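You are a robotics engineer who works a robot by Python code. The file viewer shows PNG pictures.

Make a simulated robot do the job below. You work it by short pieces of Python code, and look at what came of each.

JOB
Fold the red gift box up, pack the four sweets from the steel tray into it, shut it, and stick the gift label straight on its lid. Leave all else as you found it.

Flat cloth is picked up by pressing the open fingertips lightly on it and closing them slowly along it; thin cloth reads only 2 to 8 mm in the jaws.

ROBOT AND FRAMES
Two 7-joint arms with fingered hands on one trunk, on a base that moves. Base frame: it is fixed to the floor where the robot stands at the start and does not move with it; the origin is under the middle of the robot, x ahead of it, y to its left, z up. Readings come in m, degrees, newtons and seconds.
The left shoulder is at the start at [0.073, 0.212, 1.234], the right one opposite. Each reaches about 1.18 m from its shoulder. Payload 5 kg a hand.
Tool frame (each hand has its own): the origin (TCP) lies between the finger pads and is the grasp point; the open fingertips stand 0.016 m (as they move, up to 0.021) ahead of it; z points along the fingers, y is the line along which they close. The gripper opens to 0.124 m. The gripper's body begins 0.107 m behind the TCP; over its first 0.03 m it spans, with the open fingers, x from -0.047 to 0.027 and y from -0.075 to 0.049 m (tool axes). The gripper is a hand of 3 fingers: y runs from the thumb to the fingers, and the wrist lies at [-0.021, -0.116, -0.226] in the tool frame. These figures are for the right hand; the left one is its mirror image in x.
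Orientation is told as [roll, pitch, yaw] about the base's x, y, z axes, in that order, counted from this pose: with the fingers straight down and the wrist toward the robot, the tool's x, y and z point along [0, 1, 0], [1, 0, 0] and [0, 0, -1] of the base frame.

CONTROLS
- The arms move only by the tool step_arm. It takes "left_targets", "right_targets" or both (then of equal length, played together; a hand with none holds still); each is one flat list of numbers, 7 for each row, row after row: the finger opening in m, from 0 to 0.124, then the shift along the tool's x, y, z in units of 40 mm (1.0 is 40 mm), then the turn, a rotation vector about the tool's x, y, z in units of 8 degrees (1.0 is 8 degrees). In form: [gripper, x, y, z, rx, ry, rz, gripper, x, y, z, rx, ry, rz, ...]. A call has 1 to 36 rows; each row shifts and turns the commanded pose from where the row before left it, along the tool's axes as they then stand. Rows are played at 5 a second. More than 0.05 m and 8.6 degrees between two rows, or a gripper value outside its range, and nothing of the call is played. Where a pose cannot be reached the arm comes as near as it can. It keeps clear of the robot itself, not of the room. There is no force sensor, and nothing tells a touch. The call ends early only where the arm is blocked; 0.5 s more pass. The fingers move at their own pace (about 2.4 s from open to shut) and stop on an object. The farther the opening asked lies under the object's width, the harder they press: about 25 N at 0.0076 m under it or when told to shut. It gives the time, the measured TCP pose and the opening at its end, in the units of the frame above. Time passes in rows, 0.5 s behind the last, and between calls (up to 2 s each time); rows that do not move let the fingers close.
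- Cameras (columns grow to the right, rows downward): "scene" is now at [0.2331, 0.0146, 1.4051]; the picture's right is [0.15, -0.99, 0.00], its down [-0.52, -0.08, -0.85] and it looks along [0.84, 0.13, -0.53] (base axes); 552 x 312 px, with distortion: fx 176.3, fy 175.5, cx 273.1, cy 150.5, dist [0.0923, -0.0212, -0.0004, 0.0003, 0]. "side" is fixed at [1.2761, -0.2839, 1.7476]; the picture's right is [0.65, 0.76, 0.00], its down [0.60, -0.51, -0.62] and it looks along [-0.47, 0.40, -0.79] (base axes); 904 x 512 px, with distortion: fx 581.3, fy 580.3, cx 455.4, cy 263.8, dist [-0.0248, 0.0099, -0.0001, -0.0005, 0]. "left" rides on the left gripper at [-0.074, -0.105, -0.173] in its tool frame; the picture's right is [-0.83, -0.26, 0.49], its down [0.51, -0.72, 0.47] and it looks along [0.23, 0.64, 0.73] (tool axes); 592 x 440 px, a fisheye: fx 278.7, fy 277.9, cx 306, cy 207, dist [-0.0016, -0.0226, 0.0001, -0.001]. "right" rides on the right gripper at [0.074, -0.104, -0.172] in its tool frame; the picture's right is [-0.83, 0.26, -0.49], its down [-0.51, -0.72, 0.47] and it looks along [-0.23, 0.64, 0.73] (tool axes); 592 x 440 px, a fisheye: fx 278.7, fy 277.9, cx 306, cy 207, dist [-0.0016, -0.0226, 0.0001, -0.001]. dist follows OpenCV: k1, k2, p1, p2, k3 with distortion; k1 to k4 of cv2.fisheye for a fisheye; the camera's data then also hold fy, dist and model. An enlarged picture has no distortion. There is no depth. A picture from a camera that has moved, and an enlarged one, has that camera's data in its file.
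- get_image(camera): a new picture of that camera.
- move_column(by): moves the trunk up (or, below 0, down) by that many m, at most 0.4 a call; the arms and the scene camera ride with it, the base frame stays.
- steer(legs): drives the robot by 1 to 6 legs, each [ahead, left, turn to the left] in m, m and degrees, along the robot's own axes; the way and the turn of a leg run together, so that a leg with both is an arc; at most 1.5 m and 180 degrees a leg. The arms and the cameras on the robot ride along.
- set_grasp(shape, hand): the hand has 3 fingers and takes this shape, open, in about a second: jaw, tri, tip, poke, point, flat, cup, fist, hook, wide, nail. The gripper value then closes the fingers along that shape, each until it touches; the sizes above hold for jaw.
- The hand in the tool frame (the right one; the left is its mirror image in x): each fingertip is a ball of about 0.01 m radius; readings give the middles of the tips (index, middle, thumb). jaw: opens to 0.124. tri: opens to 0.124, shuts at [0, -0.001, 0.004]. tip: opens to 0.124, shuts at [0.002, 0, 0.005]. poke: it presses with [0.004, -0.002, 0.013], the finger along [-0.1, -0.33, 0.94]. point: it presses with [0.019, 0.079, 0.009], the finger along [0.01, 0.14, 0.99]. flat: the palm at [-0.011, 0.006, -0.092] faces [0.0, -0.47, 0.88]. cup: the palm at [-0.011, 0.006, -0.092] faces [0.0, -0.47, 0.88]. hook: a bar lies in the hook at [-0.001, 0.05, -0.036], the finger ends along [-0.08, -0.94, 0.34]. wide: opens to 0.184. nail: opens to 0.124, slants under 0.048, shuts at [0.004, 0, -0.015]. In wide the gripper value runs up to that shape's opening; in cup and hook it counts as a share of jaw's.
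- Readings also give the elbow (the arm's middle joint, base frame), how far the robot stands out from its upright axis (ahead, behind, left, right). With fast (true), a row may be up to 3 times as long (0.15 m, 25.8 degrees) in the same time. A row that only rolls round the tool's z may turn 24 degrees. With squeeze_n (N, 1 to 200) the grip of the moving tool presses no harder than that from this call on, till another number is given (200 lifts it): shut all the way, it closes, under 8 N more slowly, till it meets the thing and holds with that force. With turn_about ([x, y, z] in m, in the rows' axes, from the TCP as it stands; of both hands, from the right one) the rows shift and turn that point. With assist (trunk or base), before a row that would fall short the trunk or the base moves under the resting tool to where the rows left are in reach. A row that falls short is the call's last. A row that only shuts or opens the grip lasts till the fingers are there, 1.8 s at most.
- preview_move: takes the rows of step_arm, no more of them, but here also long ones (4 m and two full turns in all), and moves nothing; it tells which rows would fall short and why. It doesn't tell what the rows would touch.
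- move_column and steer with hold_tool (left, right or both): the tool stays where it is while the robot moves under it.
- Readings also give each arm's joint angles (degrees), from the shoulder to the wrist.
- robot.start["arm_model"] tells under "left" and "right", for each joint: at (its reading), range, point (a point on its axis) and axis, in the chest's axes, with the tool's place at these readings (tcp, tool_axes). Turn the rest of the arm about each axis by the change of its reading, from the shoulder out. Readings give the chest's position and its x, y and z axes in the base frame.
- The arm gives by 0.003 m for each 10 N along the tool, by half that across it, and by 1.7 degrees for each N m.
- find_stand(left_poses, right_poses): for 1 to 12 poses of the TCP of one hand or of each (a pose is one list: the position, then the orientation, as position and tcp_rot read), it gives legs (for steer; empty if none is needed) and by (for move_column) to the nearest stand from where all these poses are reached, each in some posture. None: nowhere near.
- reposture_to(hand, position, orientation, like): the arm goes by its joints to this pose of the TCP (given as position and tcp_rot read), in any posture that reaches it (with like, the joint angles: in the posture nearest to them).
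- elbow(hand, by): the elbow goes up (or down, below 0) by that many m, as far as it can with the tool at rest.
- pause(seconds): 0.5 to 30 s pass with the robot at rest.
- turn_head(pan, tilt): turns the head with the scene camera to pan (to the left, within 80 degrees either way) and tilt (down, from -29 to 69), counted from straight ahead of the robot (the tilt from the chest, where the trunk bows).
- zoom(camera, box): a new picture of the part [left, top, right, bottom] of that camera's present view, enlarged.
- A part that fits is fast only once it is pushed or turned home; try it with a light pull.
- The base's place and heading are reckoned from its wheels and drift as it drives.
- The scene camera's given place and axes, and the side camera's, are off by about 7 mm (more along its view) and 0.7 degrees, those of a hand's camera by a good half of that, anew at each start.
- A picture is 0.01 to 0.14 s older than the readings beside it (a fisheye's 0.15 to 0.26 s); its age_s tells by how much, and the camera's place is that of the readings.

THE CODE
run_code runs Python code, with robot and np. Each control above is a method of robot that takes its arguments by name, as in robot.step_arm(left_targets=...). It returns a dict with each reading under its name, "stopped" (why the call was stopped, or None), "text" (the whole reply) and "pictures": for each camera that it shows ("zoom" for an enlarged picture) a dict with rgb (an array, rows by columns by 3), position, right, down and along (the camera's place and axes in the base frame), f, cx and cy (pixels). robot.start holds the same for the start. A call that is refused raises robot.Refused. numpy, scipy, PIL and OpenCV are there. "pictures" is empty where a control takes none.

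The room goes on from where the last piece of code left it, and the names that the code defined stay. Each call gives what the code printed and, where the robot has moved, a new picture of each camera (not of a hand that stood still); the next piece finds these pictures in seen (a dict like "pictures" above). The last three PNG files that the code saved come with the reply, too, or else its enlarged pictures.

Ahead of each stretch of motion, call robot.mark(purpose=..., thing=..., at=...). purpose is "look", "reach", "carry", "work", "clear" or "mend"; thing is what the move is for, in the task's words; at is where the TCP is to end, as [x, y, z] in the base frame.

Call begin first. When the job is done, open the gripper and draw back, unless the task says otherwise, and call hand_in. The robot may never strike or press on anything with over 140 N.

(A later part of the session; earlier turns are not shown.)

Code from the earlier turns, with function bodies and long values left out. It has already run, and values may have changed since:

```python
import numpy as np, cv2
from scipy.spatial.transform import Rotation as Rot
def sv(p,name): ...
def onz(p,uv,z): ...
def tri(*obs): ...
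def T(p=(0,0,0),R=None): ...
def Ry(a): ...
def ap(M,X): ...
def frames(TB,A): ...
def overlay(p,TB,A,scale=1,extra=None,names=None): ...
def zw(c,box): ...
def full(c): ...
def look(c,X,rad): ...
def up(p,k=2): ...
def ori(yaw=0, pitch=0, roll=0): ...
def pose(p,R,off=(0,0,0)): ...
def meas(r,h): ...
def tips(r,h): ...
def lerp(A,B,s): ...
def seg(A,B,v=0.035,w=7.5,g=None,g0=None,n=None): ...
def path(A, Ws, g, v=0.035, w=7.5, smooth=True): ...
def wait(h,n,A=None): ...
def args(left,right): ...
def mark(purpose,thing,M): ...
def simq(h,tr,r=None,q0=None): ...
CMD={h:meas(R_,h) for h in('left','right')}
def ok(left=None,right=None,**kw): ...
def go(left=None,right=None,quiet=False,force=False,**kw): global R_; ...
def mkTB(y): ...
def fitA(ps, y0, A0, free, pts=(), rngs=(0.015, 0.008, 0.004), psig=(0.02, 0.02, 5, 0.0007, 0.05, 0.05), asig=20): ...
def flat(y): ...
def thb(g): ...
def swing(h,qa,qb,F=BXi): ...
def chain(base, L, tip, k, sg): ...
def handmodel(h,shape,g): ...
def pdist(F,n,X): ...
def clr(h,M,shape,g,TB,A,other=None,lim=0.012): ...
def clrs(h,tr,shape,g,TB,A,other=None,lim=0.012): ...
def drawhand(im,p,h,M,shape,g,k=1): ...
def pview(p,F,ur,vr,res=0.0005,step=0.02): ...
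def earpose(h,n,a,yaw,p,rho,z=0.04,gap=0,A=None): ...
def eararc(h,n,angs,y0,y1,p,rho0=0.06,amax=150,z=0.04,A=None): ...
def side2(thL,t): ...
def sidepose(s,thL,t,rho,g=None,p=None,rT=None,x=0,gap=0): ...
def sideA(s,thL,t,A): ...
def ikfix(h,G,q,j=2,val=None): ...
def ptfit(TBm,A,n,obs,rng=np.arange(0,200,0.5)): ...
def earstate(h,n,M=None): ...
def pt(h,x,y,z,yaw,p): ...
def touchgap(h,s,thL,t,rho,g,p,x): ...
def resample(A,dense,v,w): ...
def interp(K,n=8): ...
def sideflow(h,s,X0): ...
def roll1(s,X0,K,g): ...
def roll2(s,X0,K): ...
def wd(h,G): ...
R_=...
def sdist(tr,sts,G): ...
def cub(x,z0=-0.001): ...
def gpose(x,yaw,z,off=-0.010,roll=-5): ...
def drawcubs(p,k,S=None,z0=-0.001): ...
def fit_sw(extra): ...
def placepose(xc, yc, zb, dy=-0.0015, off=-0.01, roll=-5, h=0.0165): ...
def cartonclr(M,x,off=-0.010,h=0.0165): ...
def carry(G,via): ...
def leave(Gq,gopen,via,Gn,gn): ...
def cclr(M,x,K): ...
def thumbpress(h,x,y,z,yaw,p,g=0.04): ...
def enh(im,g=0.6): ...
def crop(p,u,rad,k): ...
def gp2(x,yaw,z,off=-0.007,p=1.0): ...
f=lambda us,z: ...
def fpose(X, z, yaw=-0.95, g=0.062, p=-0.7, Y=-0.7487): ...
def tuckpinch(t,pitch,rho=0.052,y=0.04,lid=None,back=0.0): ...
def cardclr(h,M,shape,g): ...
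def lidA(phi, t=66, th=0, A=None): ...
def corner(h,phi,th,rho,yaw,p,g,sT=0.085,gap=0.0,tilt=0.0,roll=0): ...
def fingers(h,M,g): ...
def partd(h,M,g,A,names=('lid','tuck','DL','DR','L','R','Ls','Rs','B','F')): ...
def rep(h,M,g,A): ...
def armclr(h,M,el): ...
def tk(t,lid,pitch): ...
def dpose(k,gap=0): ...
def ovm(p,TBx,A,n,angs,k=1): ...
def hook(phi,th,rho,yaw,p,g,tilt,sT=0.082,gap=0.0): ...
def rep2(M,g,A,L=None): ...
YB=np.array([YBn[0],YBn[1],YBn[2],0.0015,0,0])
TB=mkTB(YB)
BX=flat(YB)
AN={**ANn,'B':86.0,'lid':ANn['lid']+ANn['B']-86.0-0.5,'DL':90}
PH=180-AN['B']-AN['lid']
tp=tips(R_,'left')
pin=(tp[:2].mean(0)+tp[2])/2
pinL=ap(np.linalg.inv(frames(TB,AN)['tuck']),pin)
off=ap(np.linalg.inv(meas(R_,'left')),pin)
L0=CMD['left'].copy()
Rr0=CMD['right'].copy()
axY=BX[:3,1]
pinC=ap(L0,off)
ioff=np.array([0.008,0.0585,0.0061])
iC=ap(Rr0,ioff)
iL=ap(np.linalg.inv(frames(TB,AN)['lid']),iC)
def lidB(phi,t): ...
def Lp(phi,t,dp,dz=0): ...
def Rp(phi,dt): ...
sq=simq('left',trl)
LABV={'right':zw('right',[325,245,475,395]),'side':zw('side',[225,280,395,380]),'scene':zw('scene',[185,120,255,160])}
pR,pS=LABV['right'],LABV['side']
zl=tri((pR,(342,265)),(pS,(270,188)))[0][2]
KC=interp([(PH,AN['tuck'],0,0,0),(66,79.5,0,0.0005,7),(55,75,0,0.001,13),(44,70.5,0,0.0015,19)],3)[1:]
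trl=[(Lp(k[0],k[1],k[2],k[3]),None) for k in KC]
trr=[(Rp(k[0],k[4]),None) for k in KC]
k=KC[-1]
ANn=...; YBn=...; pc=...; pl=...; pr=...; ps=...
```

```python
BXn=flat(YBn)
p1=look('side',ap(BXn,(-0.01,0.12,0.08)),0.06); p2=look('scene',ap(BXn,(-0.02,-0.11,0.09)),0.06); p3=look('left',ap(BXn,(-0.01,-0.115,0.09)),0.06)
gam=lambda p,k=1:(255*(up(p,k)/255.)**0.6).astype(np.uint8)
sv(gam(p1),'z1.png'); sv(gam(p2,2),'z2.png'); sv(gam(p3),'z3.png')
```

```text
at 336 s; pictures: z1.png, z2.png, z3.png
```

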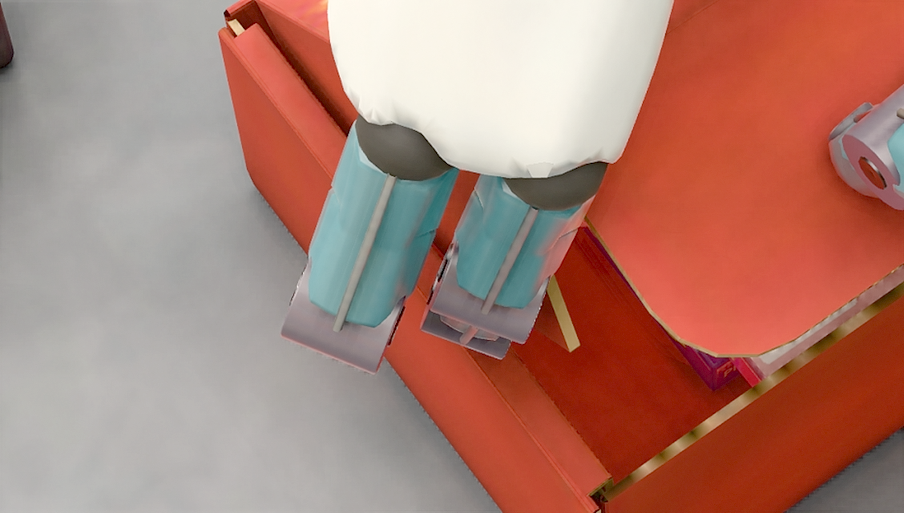

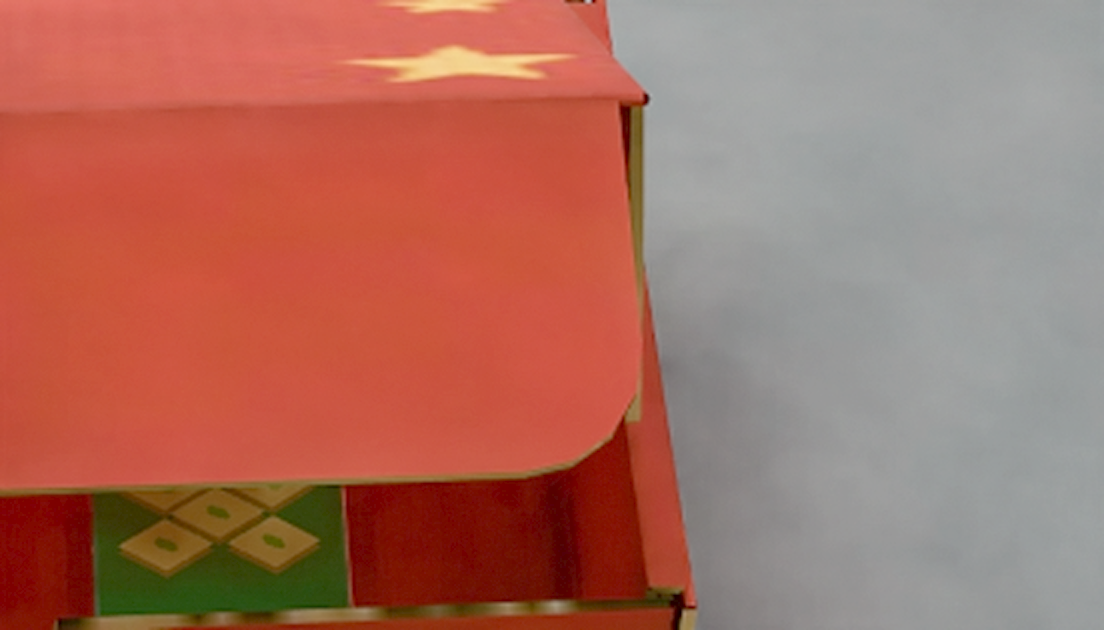

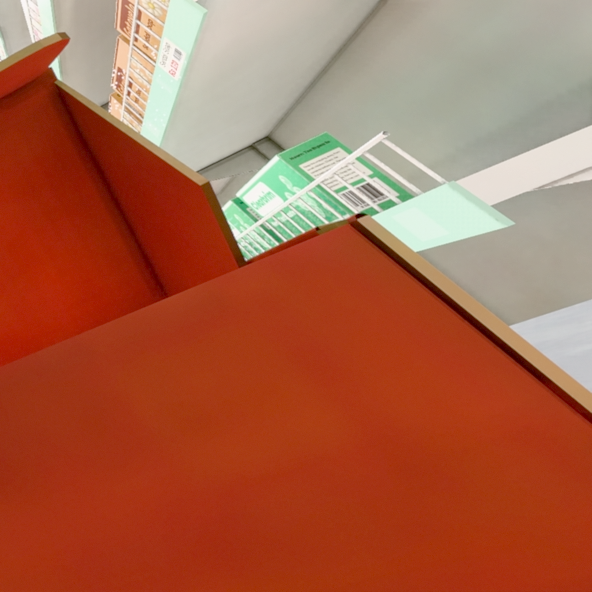

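```python
YBn,ANn=fitA([pl,pr,ps,pc],YBn,{**ANn,'DR':88,'DL':90},['B','lid','tuck'],rngs=(0.006,0.004),psig=(0.02,0.02,6,0.0007,0.1,0.1),asig=6)
YB=np.array([YBn[0],YBn[1],YBn[2],0.001,0,0]); TB=mkTB(YB); BX=flat(YB); BXi=np.linalg.inv(BX); AN=ANn
def stop(gap,z=0.05,y=0.02,g=0.095): return BX@pose((0.0762+z/np.tan(np.radians(AN['B']))+0.0115+gap,y+0.057,z),Ry(12)@ori(85.5,0),(0.009,g/2+0.0097,0.005))
ST=stop(0.003); print(rep2(ST,0.095,AN))
c0=CMD['right']; w1=BX@T((0.012,0.014,0.016))@BXi@c0
w2=BX@pose((0.06,0.135,0.14),Ry(0)@ori(106,-5),ioff); w3=BX@pose((0.112,0.09,0.115),Ry(9)@ori(89,0),ioff)
trr=[(lerp(c0,w1,0.6),None)]+path(lerp(c0,w1,0.6),[w1,w2,w3,stop(0.012,0.06)],None,v=0.03,w=7)+[(ST,None)]
l0=CMD['left']; HOV=BX@T((-0.052,0.02,0.232),ori(0,14))
a=wait('left',3)+[(T((0,0,0.003))@l0,0.035),(T((-0.004,0,0.008))@l0,0.035),(T((-0.014,0,0.014))@l0,0.035)]
b=path(a[-1][0],[BX@T((-0.135,0.035,0.185),ori(0,74)),BX@T((-0.115,0.028,0.235),ori(0,48)),HOV],0.055,v=0.03,w=8)
trl=a+b; aa=args(trl,trr); print(len(trl),len(trr))
for i,((M,_),(L,g)) in enumerate(zip(aa['right'],aa['left'])):
    o=rep2(M,0.095,AN,L); o2=rep2(M,0.095,lidB(56,62))
    print(i,np.round(M[:3,3],3),min(list(o.values())[:8]),min(list(o2.values())[:8]),o['hands'],'| L',[clr('left',L,'jaw',g or 0.002,TB,lidB(ph,62),lim=0.012) for ph in (42,56)] if i>5 else '')
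for q,e,el in simq('right',trr)[::3]: print(np.round(q),round(e,4),np.round(el,2))
print(ok(trl,trr))
```

```text
pose [-0.0231  0.0466  3.1992  0.0008  0.0143 -0.0358] n [102, 125, 188, 138] med 0.56 {'B': (86.2, 0.3), 'lid': (54.1, 0.4), 'tuck': (55.1, 0.8)}
{'thumb': 3, 'thumbtip': 1, 'index': 4, 'indextip': 3, 'middle': 30, 'middletip': 27, 'palm': 65, 'cam': 90, 'tipend': 3}
15 11
0 [-0.015  0.141  0.13 ] 6 -5 66 | L 
1 [0.003 0.144 0.139] 10 10 87 | L 
2 [0.02  0.14  0.143] 9 9 104 | L 
3 [0.037 0.136 0.146] 14 7 120 | L 
4 [0.053 0.129 0.146] 22 7 139 | L 
5 [0.067 0.118 0.141] 30 16 162 | L 
6 [0.08  0.103 0.132] 35 26 197 | L [{}, {}]
7 [0.09  0.088 0.116] 33 29 202 | L [{}, {}]
8 [0.09  0.078 0.091] 17 17 186 | L [{}, {}]
9 [0.085 0.072 0.064] 10 10 169 | L [{}, {}]
10 [0.075 0.071 0.054] 1 1 149 | L [{}, {}]
11 [0.075 0.071 0.054] 1 1 137 | L [{}, {}]
12 [0.075 0.071 0.054] 1 1 122 | L [{}, {}]
13 [0.075 0.071 0.054] 1 1 108 | L [{}, {}]
14 [0.075 0.071 0.054] 1 1 93 | L [{}, {}]
[ 82.  17. -87.  87.  85. -67. -62.] 0.0 [-0.19 -0.32  0.41]
[ 80.  14. -79.  73.  94. -72. -61.] 0.0 [-0.19 -0.29  0.4 ]
[ 77.  14. -73.  62.  98. -73. -56.] 0.0 [-0.19 -0.29  0.38]
[ 72.  14. -70.  56.  97. -71. -54.] 0.0 [-0.21 -0.29  0.34]
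True
at 336 s; pictures: scene, side
```

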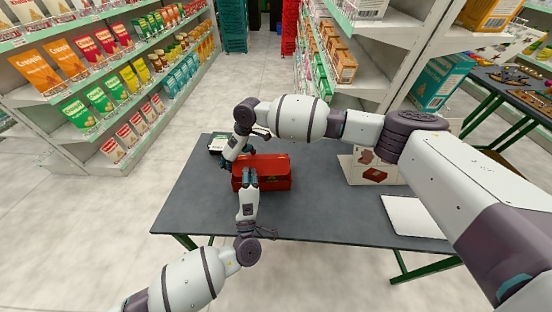

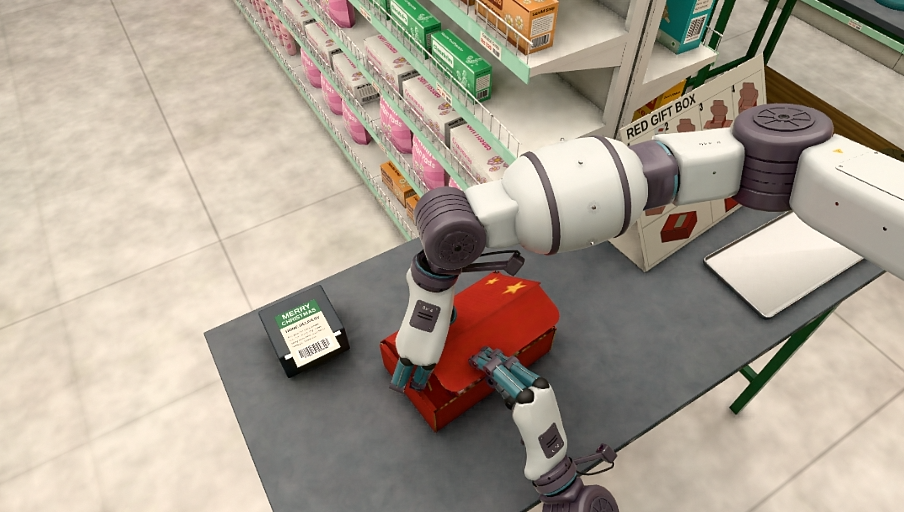

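```python
ST=stop(0.005); trr[-1]=(ST,None)
mark('reach','lid of the gift box',HOV); r=go(trl,trr)
pl=full('left'); pr=full('right'); pc=look('scene',(-0.03,0.04,0.08),0.2); ps=look('side',(-0.03,0.04,0.08),0.2)
best=None
for ph in (44,52):
    YBn,ANn=fitA([pl,pr,ps,pc],YB,lidB(ph,63),['B','lid','tuck'],rngs=(0.016,0.008,0.004),psig=(0.02,0.02,6,0.0007,0.1,0.1),asig=10)
TBn=mkTB(YBn)
sv(overlay(pl,TBn,ANn,2,names=['tuck','lid','F']),'z1.png');sv(overlay(ps,TBn,ANn,1,names=['tuck','lid','F','DL']),'z2.png'); sv(overlay(pr,TBn,ANn,2,names=['tuck','lid','B']),'z3.png')
```

```text
left tcp [-0.0757  0.0655  0.2316] err mm [ 0.4  1.8 -0.4] rot err [-0.1  0.1 -0.1] w 0.0557 q [34.9, 23.0, -37.8, 132.4, -0.2, -99.9, 44.7] elbow [-0.42  0.38  0.15]
    tips(tool) [[-0.0087, 0.037, 0.0056], [0.0159, 0.0371, 0.005], [0.0007, -0.0387, 0.0028]] W [[-0.038, 0.0588, 0.235], [-0.0394, 0.0834, 0.2356], [-0.1126, 0.0642, 0.2195]]
right tcp [0.0769 0.0714 0.0529] err mm [-0.2 -0.2 -1.1] rot err [-0.3  0.1  0.3] w 0.0946 q [74.5, 15.7, -78.2, 56.8, 103.8, -66.7, -54.2] elbow [-0.2  -0.3   0.36]
    tips(tool) [[0.0084, 0.0566, 0.004], [-0.0157, 0.057, 0.0049], [0.0006, -0.0585, 0.0037]] W [[0.0687, 0.128, 0.0495], [0.0921, 0.1279, 0.0436], [0.0746, 0.0128, 0.0506]]
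pose [-0.0259  0.0476  4.1446  0.0007  0.0099  0.0206] n [96, 173, 106, 92] med 0.62 {'B': (91.2, 0.3), 'lid': (36.5, 0.5), 'tuck': (67.3, 2.0)}
pose [-0.0259  0.0478  4.1982  0.0007  0.0097 -0.0182] n [134, 191, 111, 91] med 0.63 {'B': (91.3, 0.3), 'lid': (35.6, 0.4), 'tuck': (62.2, 0.7)}
at 340 s; pictures: scene, right, left, side, z1.png, z2.png, z3.png
```

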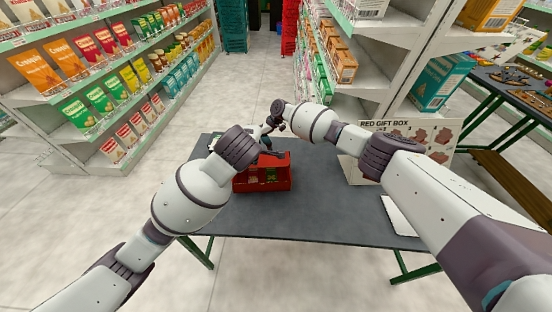

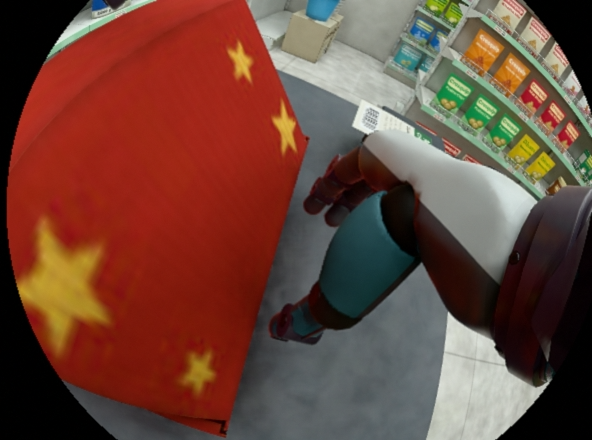

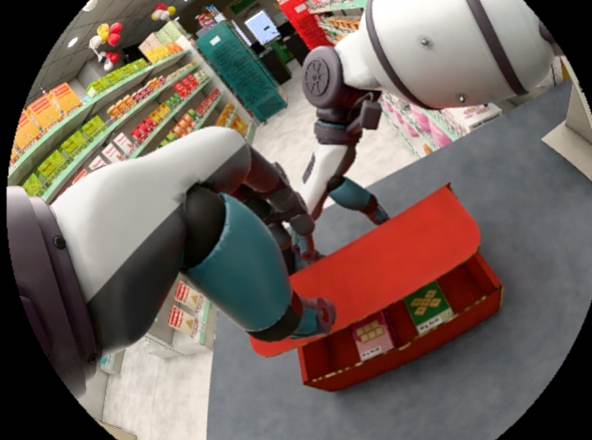

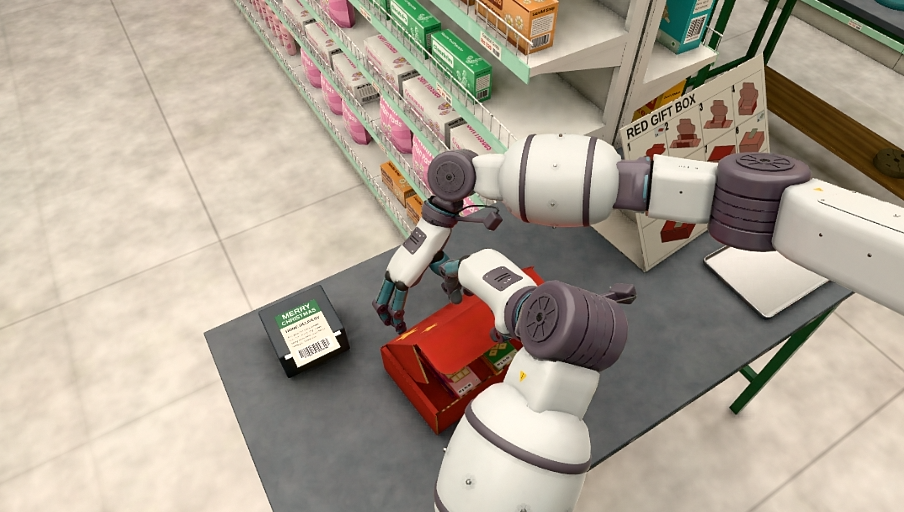

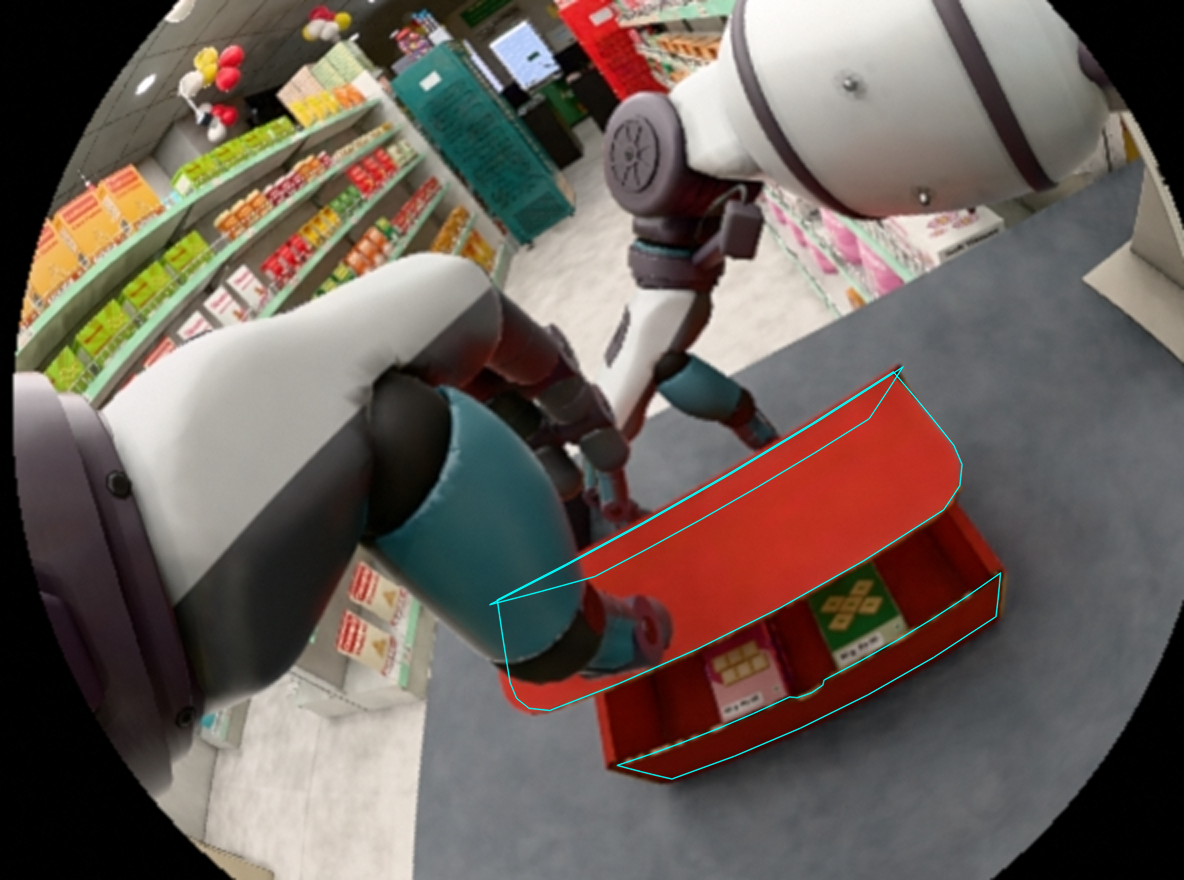

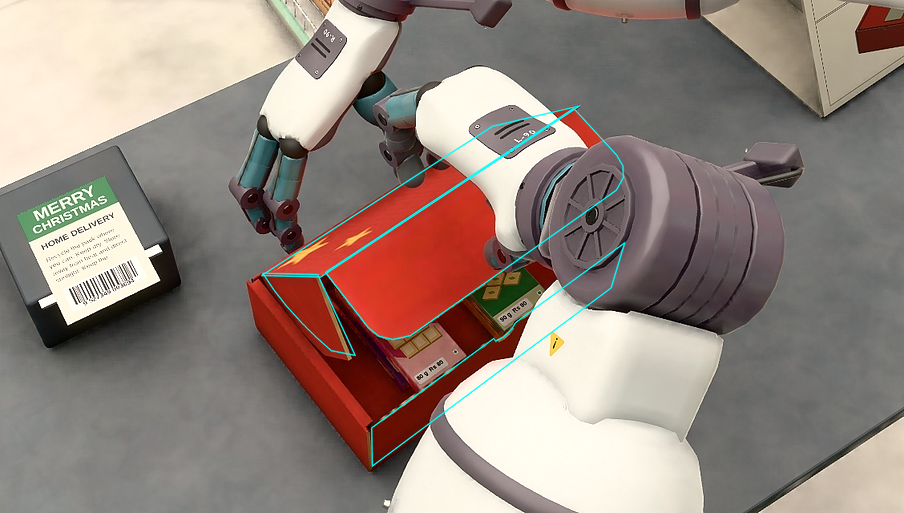

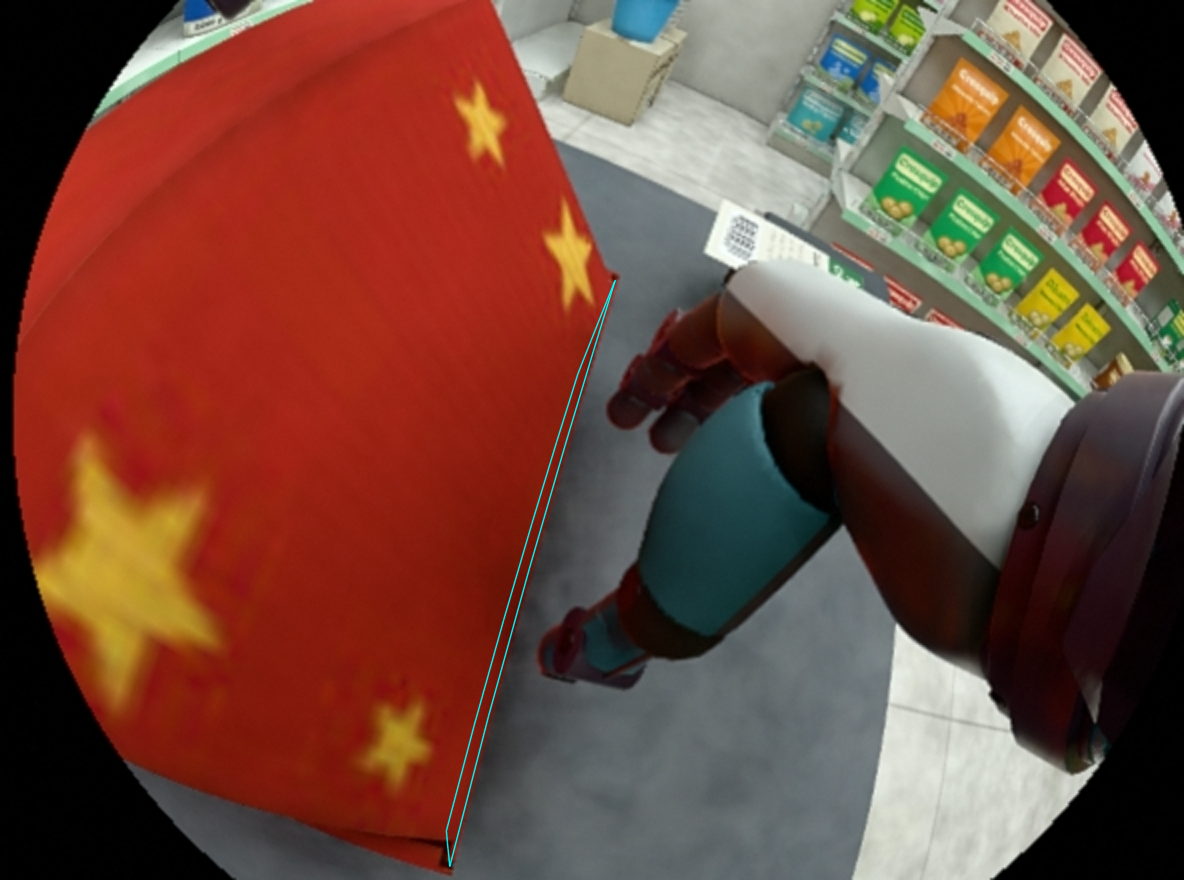

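```python
YB=np.array([YBn[0],YBn[1],YBn[2],0.001,0,0]); TB=mkTB(YB); BX=flat(YB); BXi=np.linalg.inv(BX); AN={**ANn,'DL':88,'DR':88}
src='''
from scipy.optimize import brentq
def stA(phi,t,B): return {**AN,'B':B,'lid':180-phi-B,'tuck':t}
def tuckin(phi,t,B,rho=0.04,g=0.04,y=0.02,pmin=13,gap=0.0,sf=None):
    Fr=frames(TB,stA(phi,t,B)); c=ap(BXi,ap(Fr['tuck'],(rho,y,-0.002-0.0095-gap))); d=np.hypot(g+0.0203,0.0017)
    f=lambda s:ap(BXi,ap(Fr['lid'],(s,y,-0.002-0.009)))
    s=brentq(lambda s:np.linalg.norm(f(s)-c)-d,0.05,0.16); v=f(s)-c; p=np.degrees(np.arctan2(v[2],v[0]))+1.6
    return BX@pose(c,ori(0,max(p,pmin)),thb(g)),s,p
def tipxz(A,TBx=None): return ap(np.linalg.inv(flat(YB)),ap(frames(TB if TBx is None else TBx,A)['tuck'],(0.0676,0.02,-0.002)))[[0,2]]
'''
open('lib8.py','a').write(src); exec(src)
KS=interp([(53,62,91),(46,73,89),(39,90,87.5),(33,99,87),(29,103,87)],3)
for k in KS:
    M,s,p=tuckin(*k); A=stA(*k); print(np.round(k),round(s,3),round(p),np.round(ap(BXi,M[:3,3]),3),np.round(tipxz(A),4),clr('left',M,'jaw',0.04,TB,A,other=('right',CMD['right'],'jaw',0.095),lim=0.008))
print('front wall inner top',ap(BXi,ap(frames(TB,AN)['F'],(0.0732,0,0))))
AB={**AN,'B':87}; AN0=AN; AN=AB; ST2=stop(-0.0005); AN=AN0; print(np.round(ST2[:3,3]-CMD['right'][:3,3],4),rep2(ST2,0.095,stA(30,100,87)))
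```

```text
[53. 62. 91.] 0.132 -10 [-0.026  0.02   0.208] [-0.081   0.1844] {'tuck/thumbtip': -2}
[51. 65. 90.] 0.132 -5 [-0.03   0.02   0.201] [-0.0836  0.1744] {'tuck/thumbtip': -2}
[48. 69. 90.] 0.132 -1 [-0.034  0.02   0.192] [-0.0853  0.1636] {'lid/indextip': 7, 'lid/middletip': 7, 'tuck/thumbtip': -2}
[46. 73. 89.] 0.131 4 [-0.037  0.02   0.183] [-0.086   0.1523] {'lid/indextip': 4, 'lid/middletip': 4, 'tuck/thumbtip': -2}
[44. 79. 88.] 0.13 9 [-0.039  0.02   0.174] [-0.0849  0.1399] {'lid/indextip': 1, 'lid/middletip': 1, 'tuck/thumbtip': -2}
[41. 85. 88.] 0.128 14 [-0.04   0.02   0.164] [-0.0819  0.1273] {'lid/indextip': -1, 'lid/middletip': -1, 'tuck/thumbtip': -2}
[39. 90. 88.] 0.126 18 [-0.041  0.02   0.157] [-0.0789  0.1167] {'lid/indextip': -1, 'lid/middletip': -1, 'tuck/thumbtip': -2}
[37. 94. 87.] 0.124 21 [-0.042  0.02   0.151] [-0.0765  0.1082] {'lid/indextip': -1, 'lid/middletip': -1, 'tuck/thumbtip': -2}
[35. 97. 87.] 0.122 24 [-0.043  0.02   0.145] [-0.0743  0.1007] {'lid/indextip': -1, 'lid/middletip': -1, 'tuck/thumbtip': -2}
[33. 99. 87.] 0.121 26 [-0.044  0.02   0.14 ] [-0.0725  0.0946] {'lid/indextip': -1, 'lid/middletip': -1, 'tuck/thumbtip': -2}
[ 31. 101.  87.] 0.12 28 [-0.045  0.02   0.136] [-0.0711  0.0898] {'lid/indextip': -1, 'lid/middletip': -1, 'tuck/thumbtip': -2}
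[ 30. 102.  87.] 0.119 29 [-0.045  0.02   0.133] [-0.0698  0.0856] {'lid/indextip': -1, 'lid/middletip': -1, 'tuck/thumbtip': -2}
[ 29. 103.  87.] 0.118 30 [-0.046  0.02   0.13 ] [-0.0691  0.0824] {'lid/indextip': -1, 'lid/middletip': -1, 'tuck/thumbtip': -2}
front wall inner top [-0.0779  0.      0.073 ]
[-0.0094  0.0024  0.    ] {'thumb': 0, 'thumbtip': -2, 'index': 1, 'indextip': -1, 'middle': 27, 'middletip': 23, 'palm': 68, 'cam': 110, 'tipend': -1}
at 340 s; pictures: none, as the robot has not moved
```

```python
first=tuckin(*KS[0],gap=0.004)[0]
ap1=[(M,0.04) for M,_ in seg(CMD['left'],first,n=2)]
arc,idx=resample(first,[(tuckin(*k)[0],None) for k in KS],0.0095,3.5); trl=ap1+arc; print(len(trl))
trr=seg(CMD['right'],ST2,n=2)
if ok(trl,trr):
    mark('work','lid of the gift box',trl[-1][0]); r=go(trl,trr)
    pl=full('left'); pr=full('right'); pc=look('scene',(-0.03,0.04,0.08),0.2); ps=look('side',(-0.03,0.04,0.08),0.2)
    YBn,ANn=fitA([pl,pr,ps,pc],YB,stA(30,99,87),['B','lid'],rngs=(0.008,0.004),psig=(0.02,0.02,6,0.0007,0.1,0.1),asig=10)
    TBn=mkTB(YBn)
    sv(overlay(pl,TBn,ANn,2,names=['tuck','lid','F']),'z1.png');sv(overlay(ps,TBn,ANn,1,names=['tuck','lid','F','DL']),'z2.png'); sv(gam(look('left',ap(BX,(-0.075,-0.07,0.085)),0.07)),'z3.png')
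```

```text
12
left tcp [-0.0732  0.0637  0.1297] err mm [-0.  -0.6 -0.2] rot err [0.1 0.3 0.2] w 0.0388 q [21.2, 28.0, -45.4, 127.3, -26.5, -74.9, 57.3] elbow [-0.53  0.41  0.13]
    tips(tool) [[-0.008, 0.0297, 0.0056], [0.0164, 0.0286, 0.0048], [-0.0003, -0.0314, 0.0044]] W [[-0.0441, 0.0579, 0.1397], [-0.0474, 0.0822, 0.1399], [-0.098, 0.0615, 0.1101]]
right tcp [0.0661 0.0744 0.0542] err mm [-1.6  0.5  0.2] rot err [-0.3  0.  -0.2] w 0.0944 q [74.5, 16.4, -79.5, 58.8, 104.3, -65.8, -53.3] elbow [-0.21 -0.31  0.36]
    tips(tool) [[0.0076, 0.0561, 0.005], [-0.0157, 0.057, 0.0049], [-0.0012, -0.0597, 0.0028]] W [[0.058, 0.1305, 0.0497], [0.0808, 0.1311, 0.0449], [0.0662, 0.0147, 0.0524]]
pose [-0.022   0.0476  3.7073  0.001   0.0124 -0.0508] n [188, 204, 223, 121] med 0.53 {'B': (90.3, 0.2), 'lid': (62.5, 0.3)}
at 343 s; pictures: scene, right, left, side, z1.png, z2.png, z3.png
```

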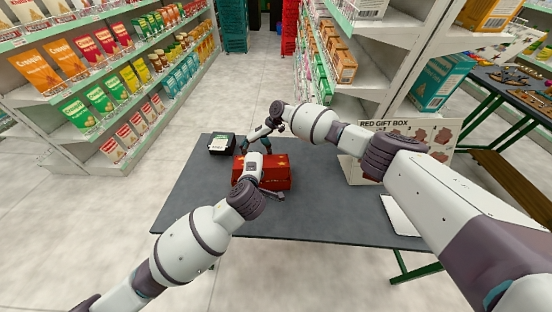

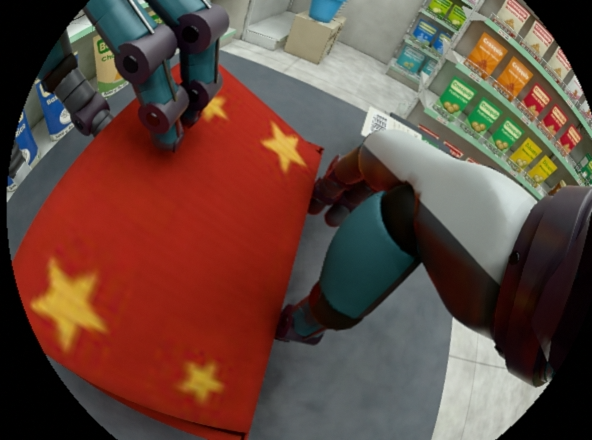

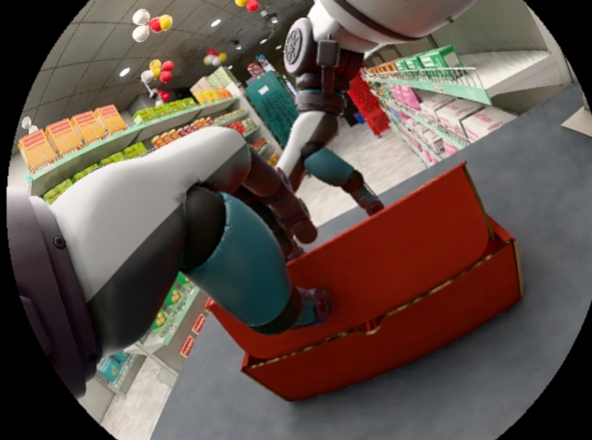

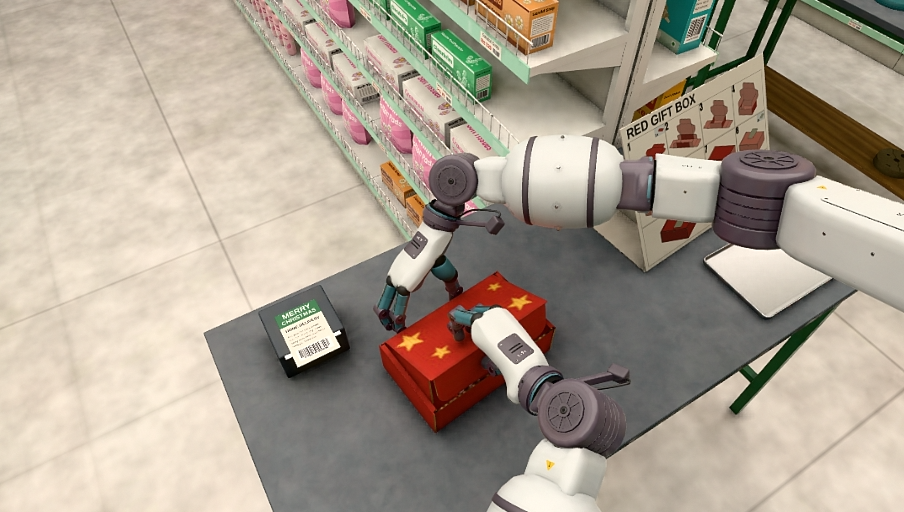

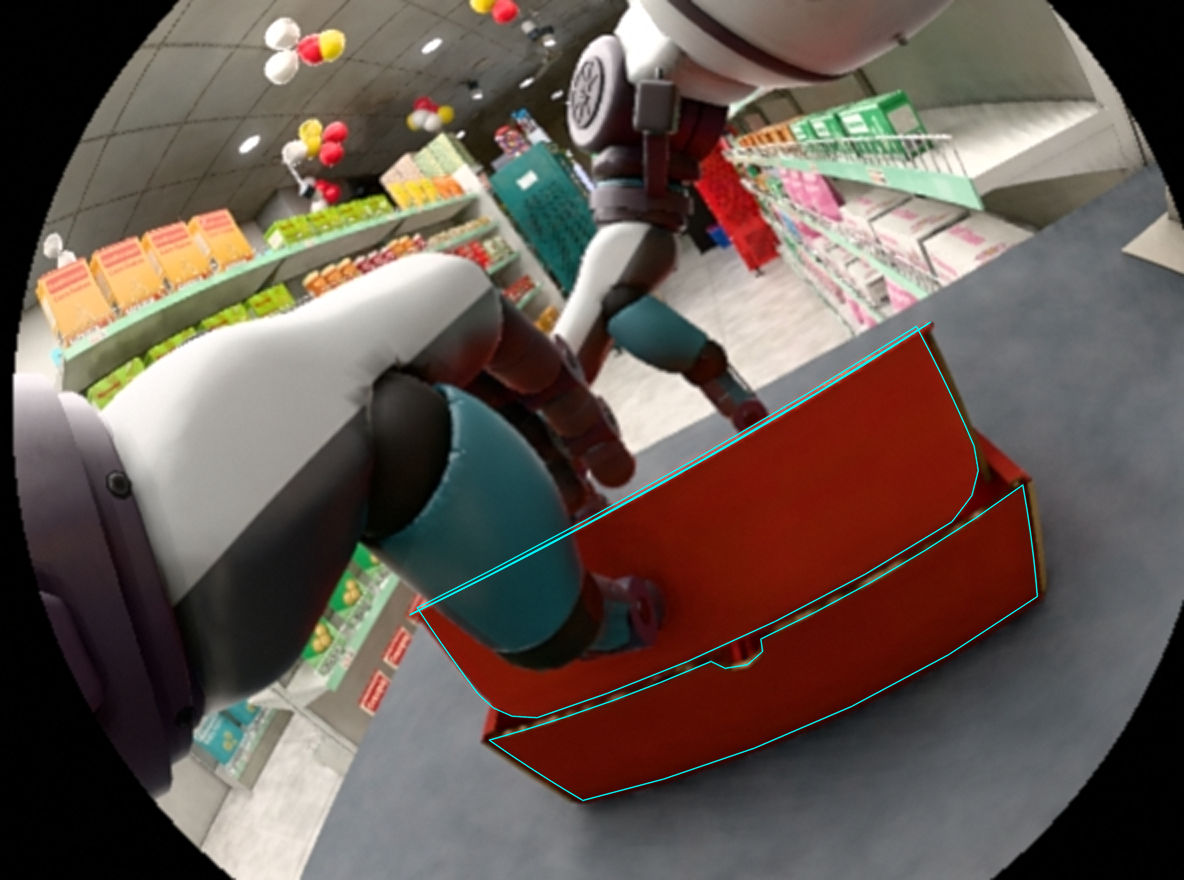

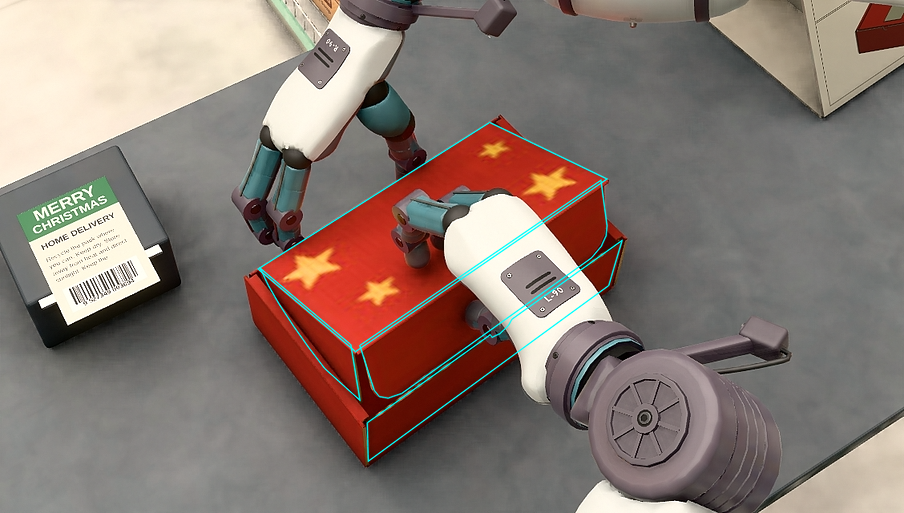

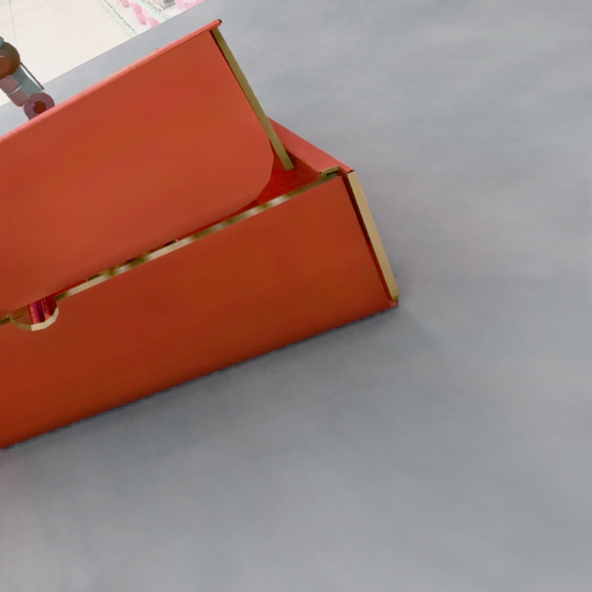

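```python
BXn=flat(YBn); BXni=np.linalg.inv(BXn); tp=tips(R_,'left')
for t in (94,97,100,103):
    A={**ANn,'tuck':t}; F=frames(TBn,A)
    print(t,'thumb in tuck',np.round(ap(np.linalg.inv(F['tuck']),tp[2]),4),'tip',np.round(ap(BXni,ap(F['tuck'],(0.0676,0,-0.002))),4),'fingers in lid',np.round(ap(np.linalg.inv(F['lid']),tp[:2]),4).tolist())
print(ap(BXni,ap(F['F'],(0.0732,0.05,0))))
p1=look('side',ap(BXn,(-0.07,0.09,0.085)),0.045); p2=look('scene',ap(BXn,(-0.07,-0.085,0.085)),0.045); p3=look('left',ap(BXn,(-0.075,-0.07,0.085)),0.05)
sv(ovm(p1,TBn,ANn,'tuck',(94,97,100,103)),'z1.png'); sv(ovm(p2,TBn,ANn,'tuck',(94,97,100,103),2),'z2.png'); sv(ovm(p3,TBn,ANn,'tuck',(94,97,100,103)),'z3.png')
```

```text
94 thumb in tuck [ 0.0378  0.0187 -0.0054] tip [-0.0835  0.0001  0.0814] fingers in lid [[0.1171, 0.0116, -0.0141], [0.1186, 0.036, -0.0135]]
97 thumb in tuck [ 0.0376  0.0187 -0.0074] tip [-0.0803  0.0001  0.08  ] fingers in lid [[0.1171, 0.0116, -0.0141], [0.1186, 0.036, -0.0135]]
100 thumb in tuck [ 0.0372  0.0187 -0.0093] tip [-0.0769  0.0001  0.0789] fingers in lid [[0.1171, 0.0116, -0.0141], [0.1186, 0.036, -0.0135]]
103 thumb in tuck [ 0.0367  0.0187 -0.0112] tip [-0.0735  0.0001  0.0779] fingers in lid [[0.1171, 0.0116, -0.0141], [0.1186, 0.036, -0.0135]]
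[-0.0779 -0.0499  0.0731]
at 343 s; pictures: z1.png, z2.png, z3.png
```

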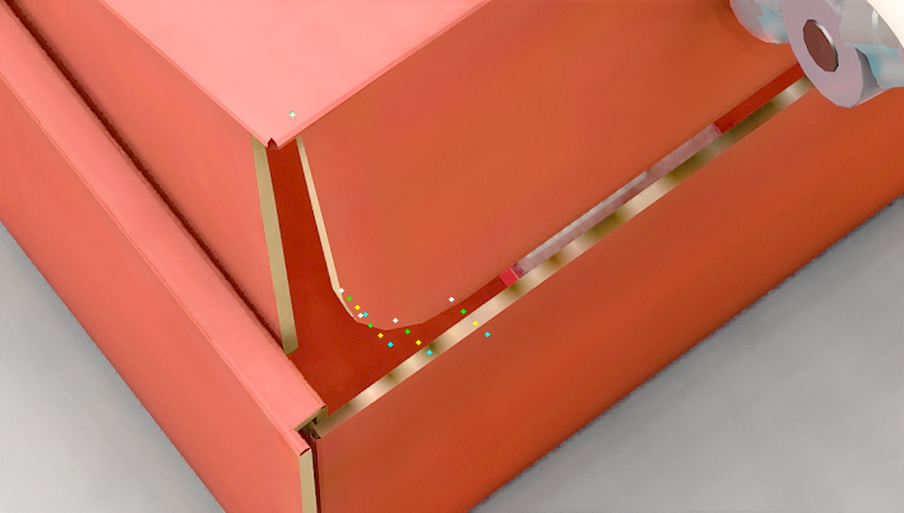

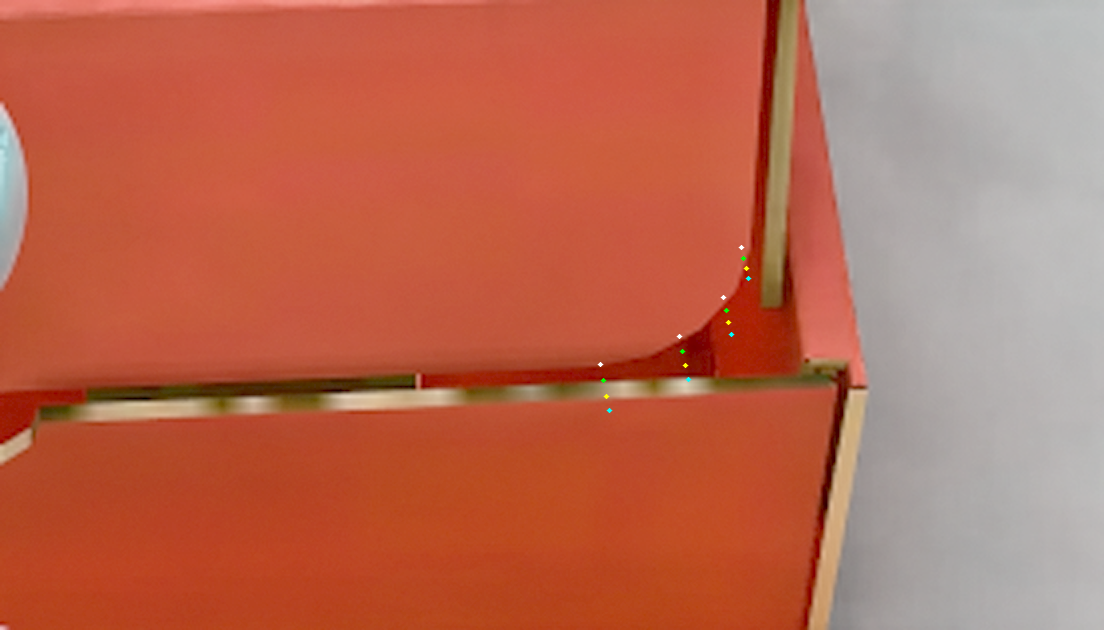

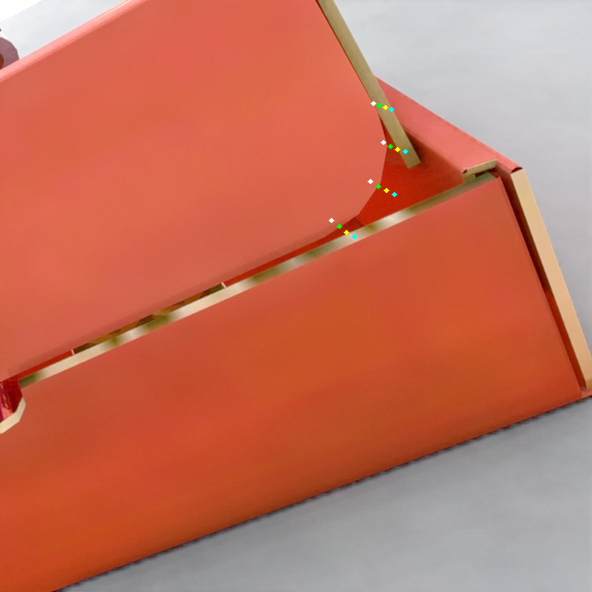

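```python
YB=np.array([YBn[0],YBn[1],YBn[2],0.001,0,0]); TB=mkTB(YB); BX=flat(YB); BXi=np.linalg.inv(BX); AN={**ANn,'tuck':102}
PH=180-AN['B']-AN['lid']; L0=CMD['left'].copy(); foff=np.array([0.004,0.029,0.005])
def about(phi): return frames(TB,stA(phi,102,AN['B']))['lid']@np.linalg.inv(frames(TB,AN)['lid'])
sh=lambda d:BX@T(d)@BXi
a=[(sh((0.0015,0,0))@about(PH-1.2)@L0,None),(sh((0.0015,0,0))@about(PH-3)@L0,None),(sh((0.0005,0,0))@about(PH-5)@L0,None)]
fL=ap(np.linalg.inv(frames(TB,AN)['lid']),ap(L0,foff)); print(fL)
def press(phi,p,n=-0.0108): return pose(ap(frames(TB,stA(phi,90,AN['B']))['lid'],(fL[0],fL[1],n)),BX[:3,:3]@ori(0,p),foff)
b=[(press(20,29),None),(press(17,22),None),(press(13.5,16),None),(press(10,13),None),(press(6.5,12),None),(press(3.5,12),None),(press(1,12),None),(press(-0.8,12),None)]
phis=[PH-1.2,PH-3,PH-5,20,17,13.5,10,6.5,3.5,1,-0.8]
for (M,_),ph in zip(a+b,phis):
    t=brentq(lambda t:tipxz(stA(ph,t,AN['B']))[0]+0.0765,70,120)
    print(round(ph,1),round(t),np.round(ap(BXi,M[:3,3]),4),clr('left',M,'jaw',0.039,TB,stA(ph,t,AN['B']),other=('right',CMD['right'],'jaw',0.095),lim=0.012))
print(ok(a+b))
```

```text
[ 0.1182  0.0243 -0.0141]
26.0 100 [-0.0495  0.02    0.1272] {'lid/indextip': 3, 'lid/middletip': 3, 'tuck/thumbtip': -5}
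24.2 100 [-0.0511  0.02    0.1232] {'lid/indextip': 3, 'lid/middletip': 3, 'tuck/thumbtip': -5}
22.2 100 [-0.0537  0.02    0.1186] {'lid/indextip': 2, 'lid/middletip': 2, 'tuck/thumbtip': -5}
20 100 [-0.0588  0.0203  0.1145] {'lid/indextip': -1, 'lid/middletip': -1, 'tuck/thumbtip': 2}
17 99 [-0.0622  0.0203  0.1123] {'lid/indextip': -1, 'lid/middletip': -1, 'tuck/thumbtip': 7}
13.5 97 [-0.0651  0.0203  0.1085] {'lid/indextip': -1, 'lid/middletip': -1, 'tuck/thumbtip': 11}
10 96 [-0.0673  0.0203  0.1031] {'lid/indextip': -1, 'lid/middletip': -1}
6.5 93 [-0.069   0.0203  0.0965] {'F/thumbtip': 11, 'lid/indextip': -1, 'lid/middletip': -2}
3.5 91 [-0.07    0.0203  0.0904] {'F/thumbtip': 9, 'lid/indextip': -1, 'lid/middletip': -2}
1 88 [-0.0706  0.0203  0.0853] {'F/thumbtip': 8, 'lid/indextip': -1, 'lid/middletip': -2}
-0.8 87 [-0.0709  0.0203  0.0816] {'F/thumbtip': 8, 'lid/indextip': -1, 'lid/middletip': -2}
True
at 343 s; pictures: scene, side
```

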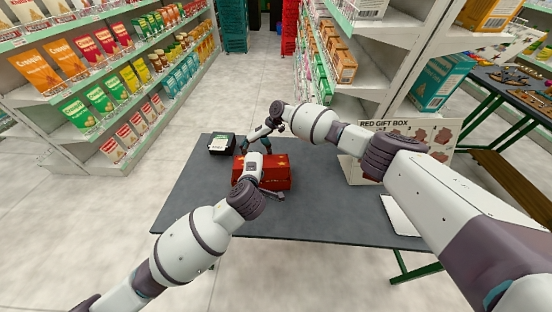

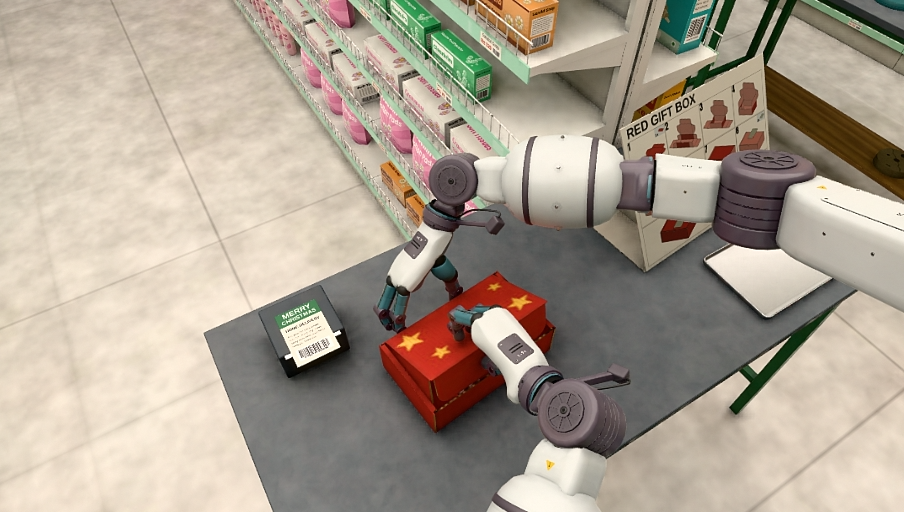

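```python
r=go(a)
p1=look('side',ap(BX,(-0.07,0.09,0.08)),0.045); p3=look('left',ap(BX,(-0.075,-0.06,0.08)),0.07)
sv(gam(p1),'z1.png'); sv(gam(p3),'z3.png')
```

```text
left tcp [-0.076   0.0659  0.1171] err mm [ 1.   1.8 -1.6] rot err [-0.1  0.2  0.1] w 0.0404 q [18.2, 28.8, -46.4, 126.0, -34.3, -69.6, 61.8] elbow [-0.56  0.42  0.13]
    tips(tool) [[-0.008, 0.0297, 0.0056], [0.0164, 0.0286, 0.0048], [0.0003, -0.0293, 0.0025]] W [[-0.048, 0.06, 0.1297], [-0.0512, 0.0842, 0.1296], [-0.0984, 0.0644, 0.0981]]
at 344 s; pictures: scene, left, side, z1.png, z3.png
```

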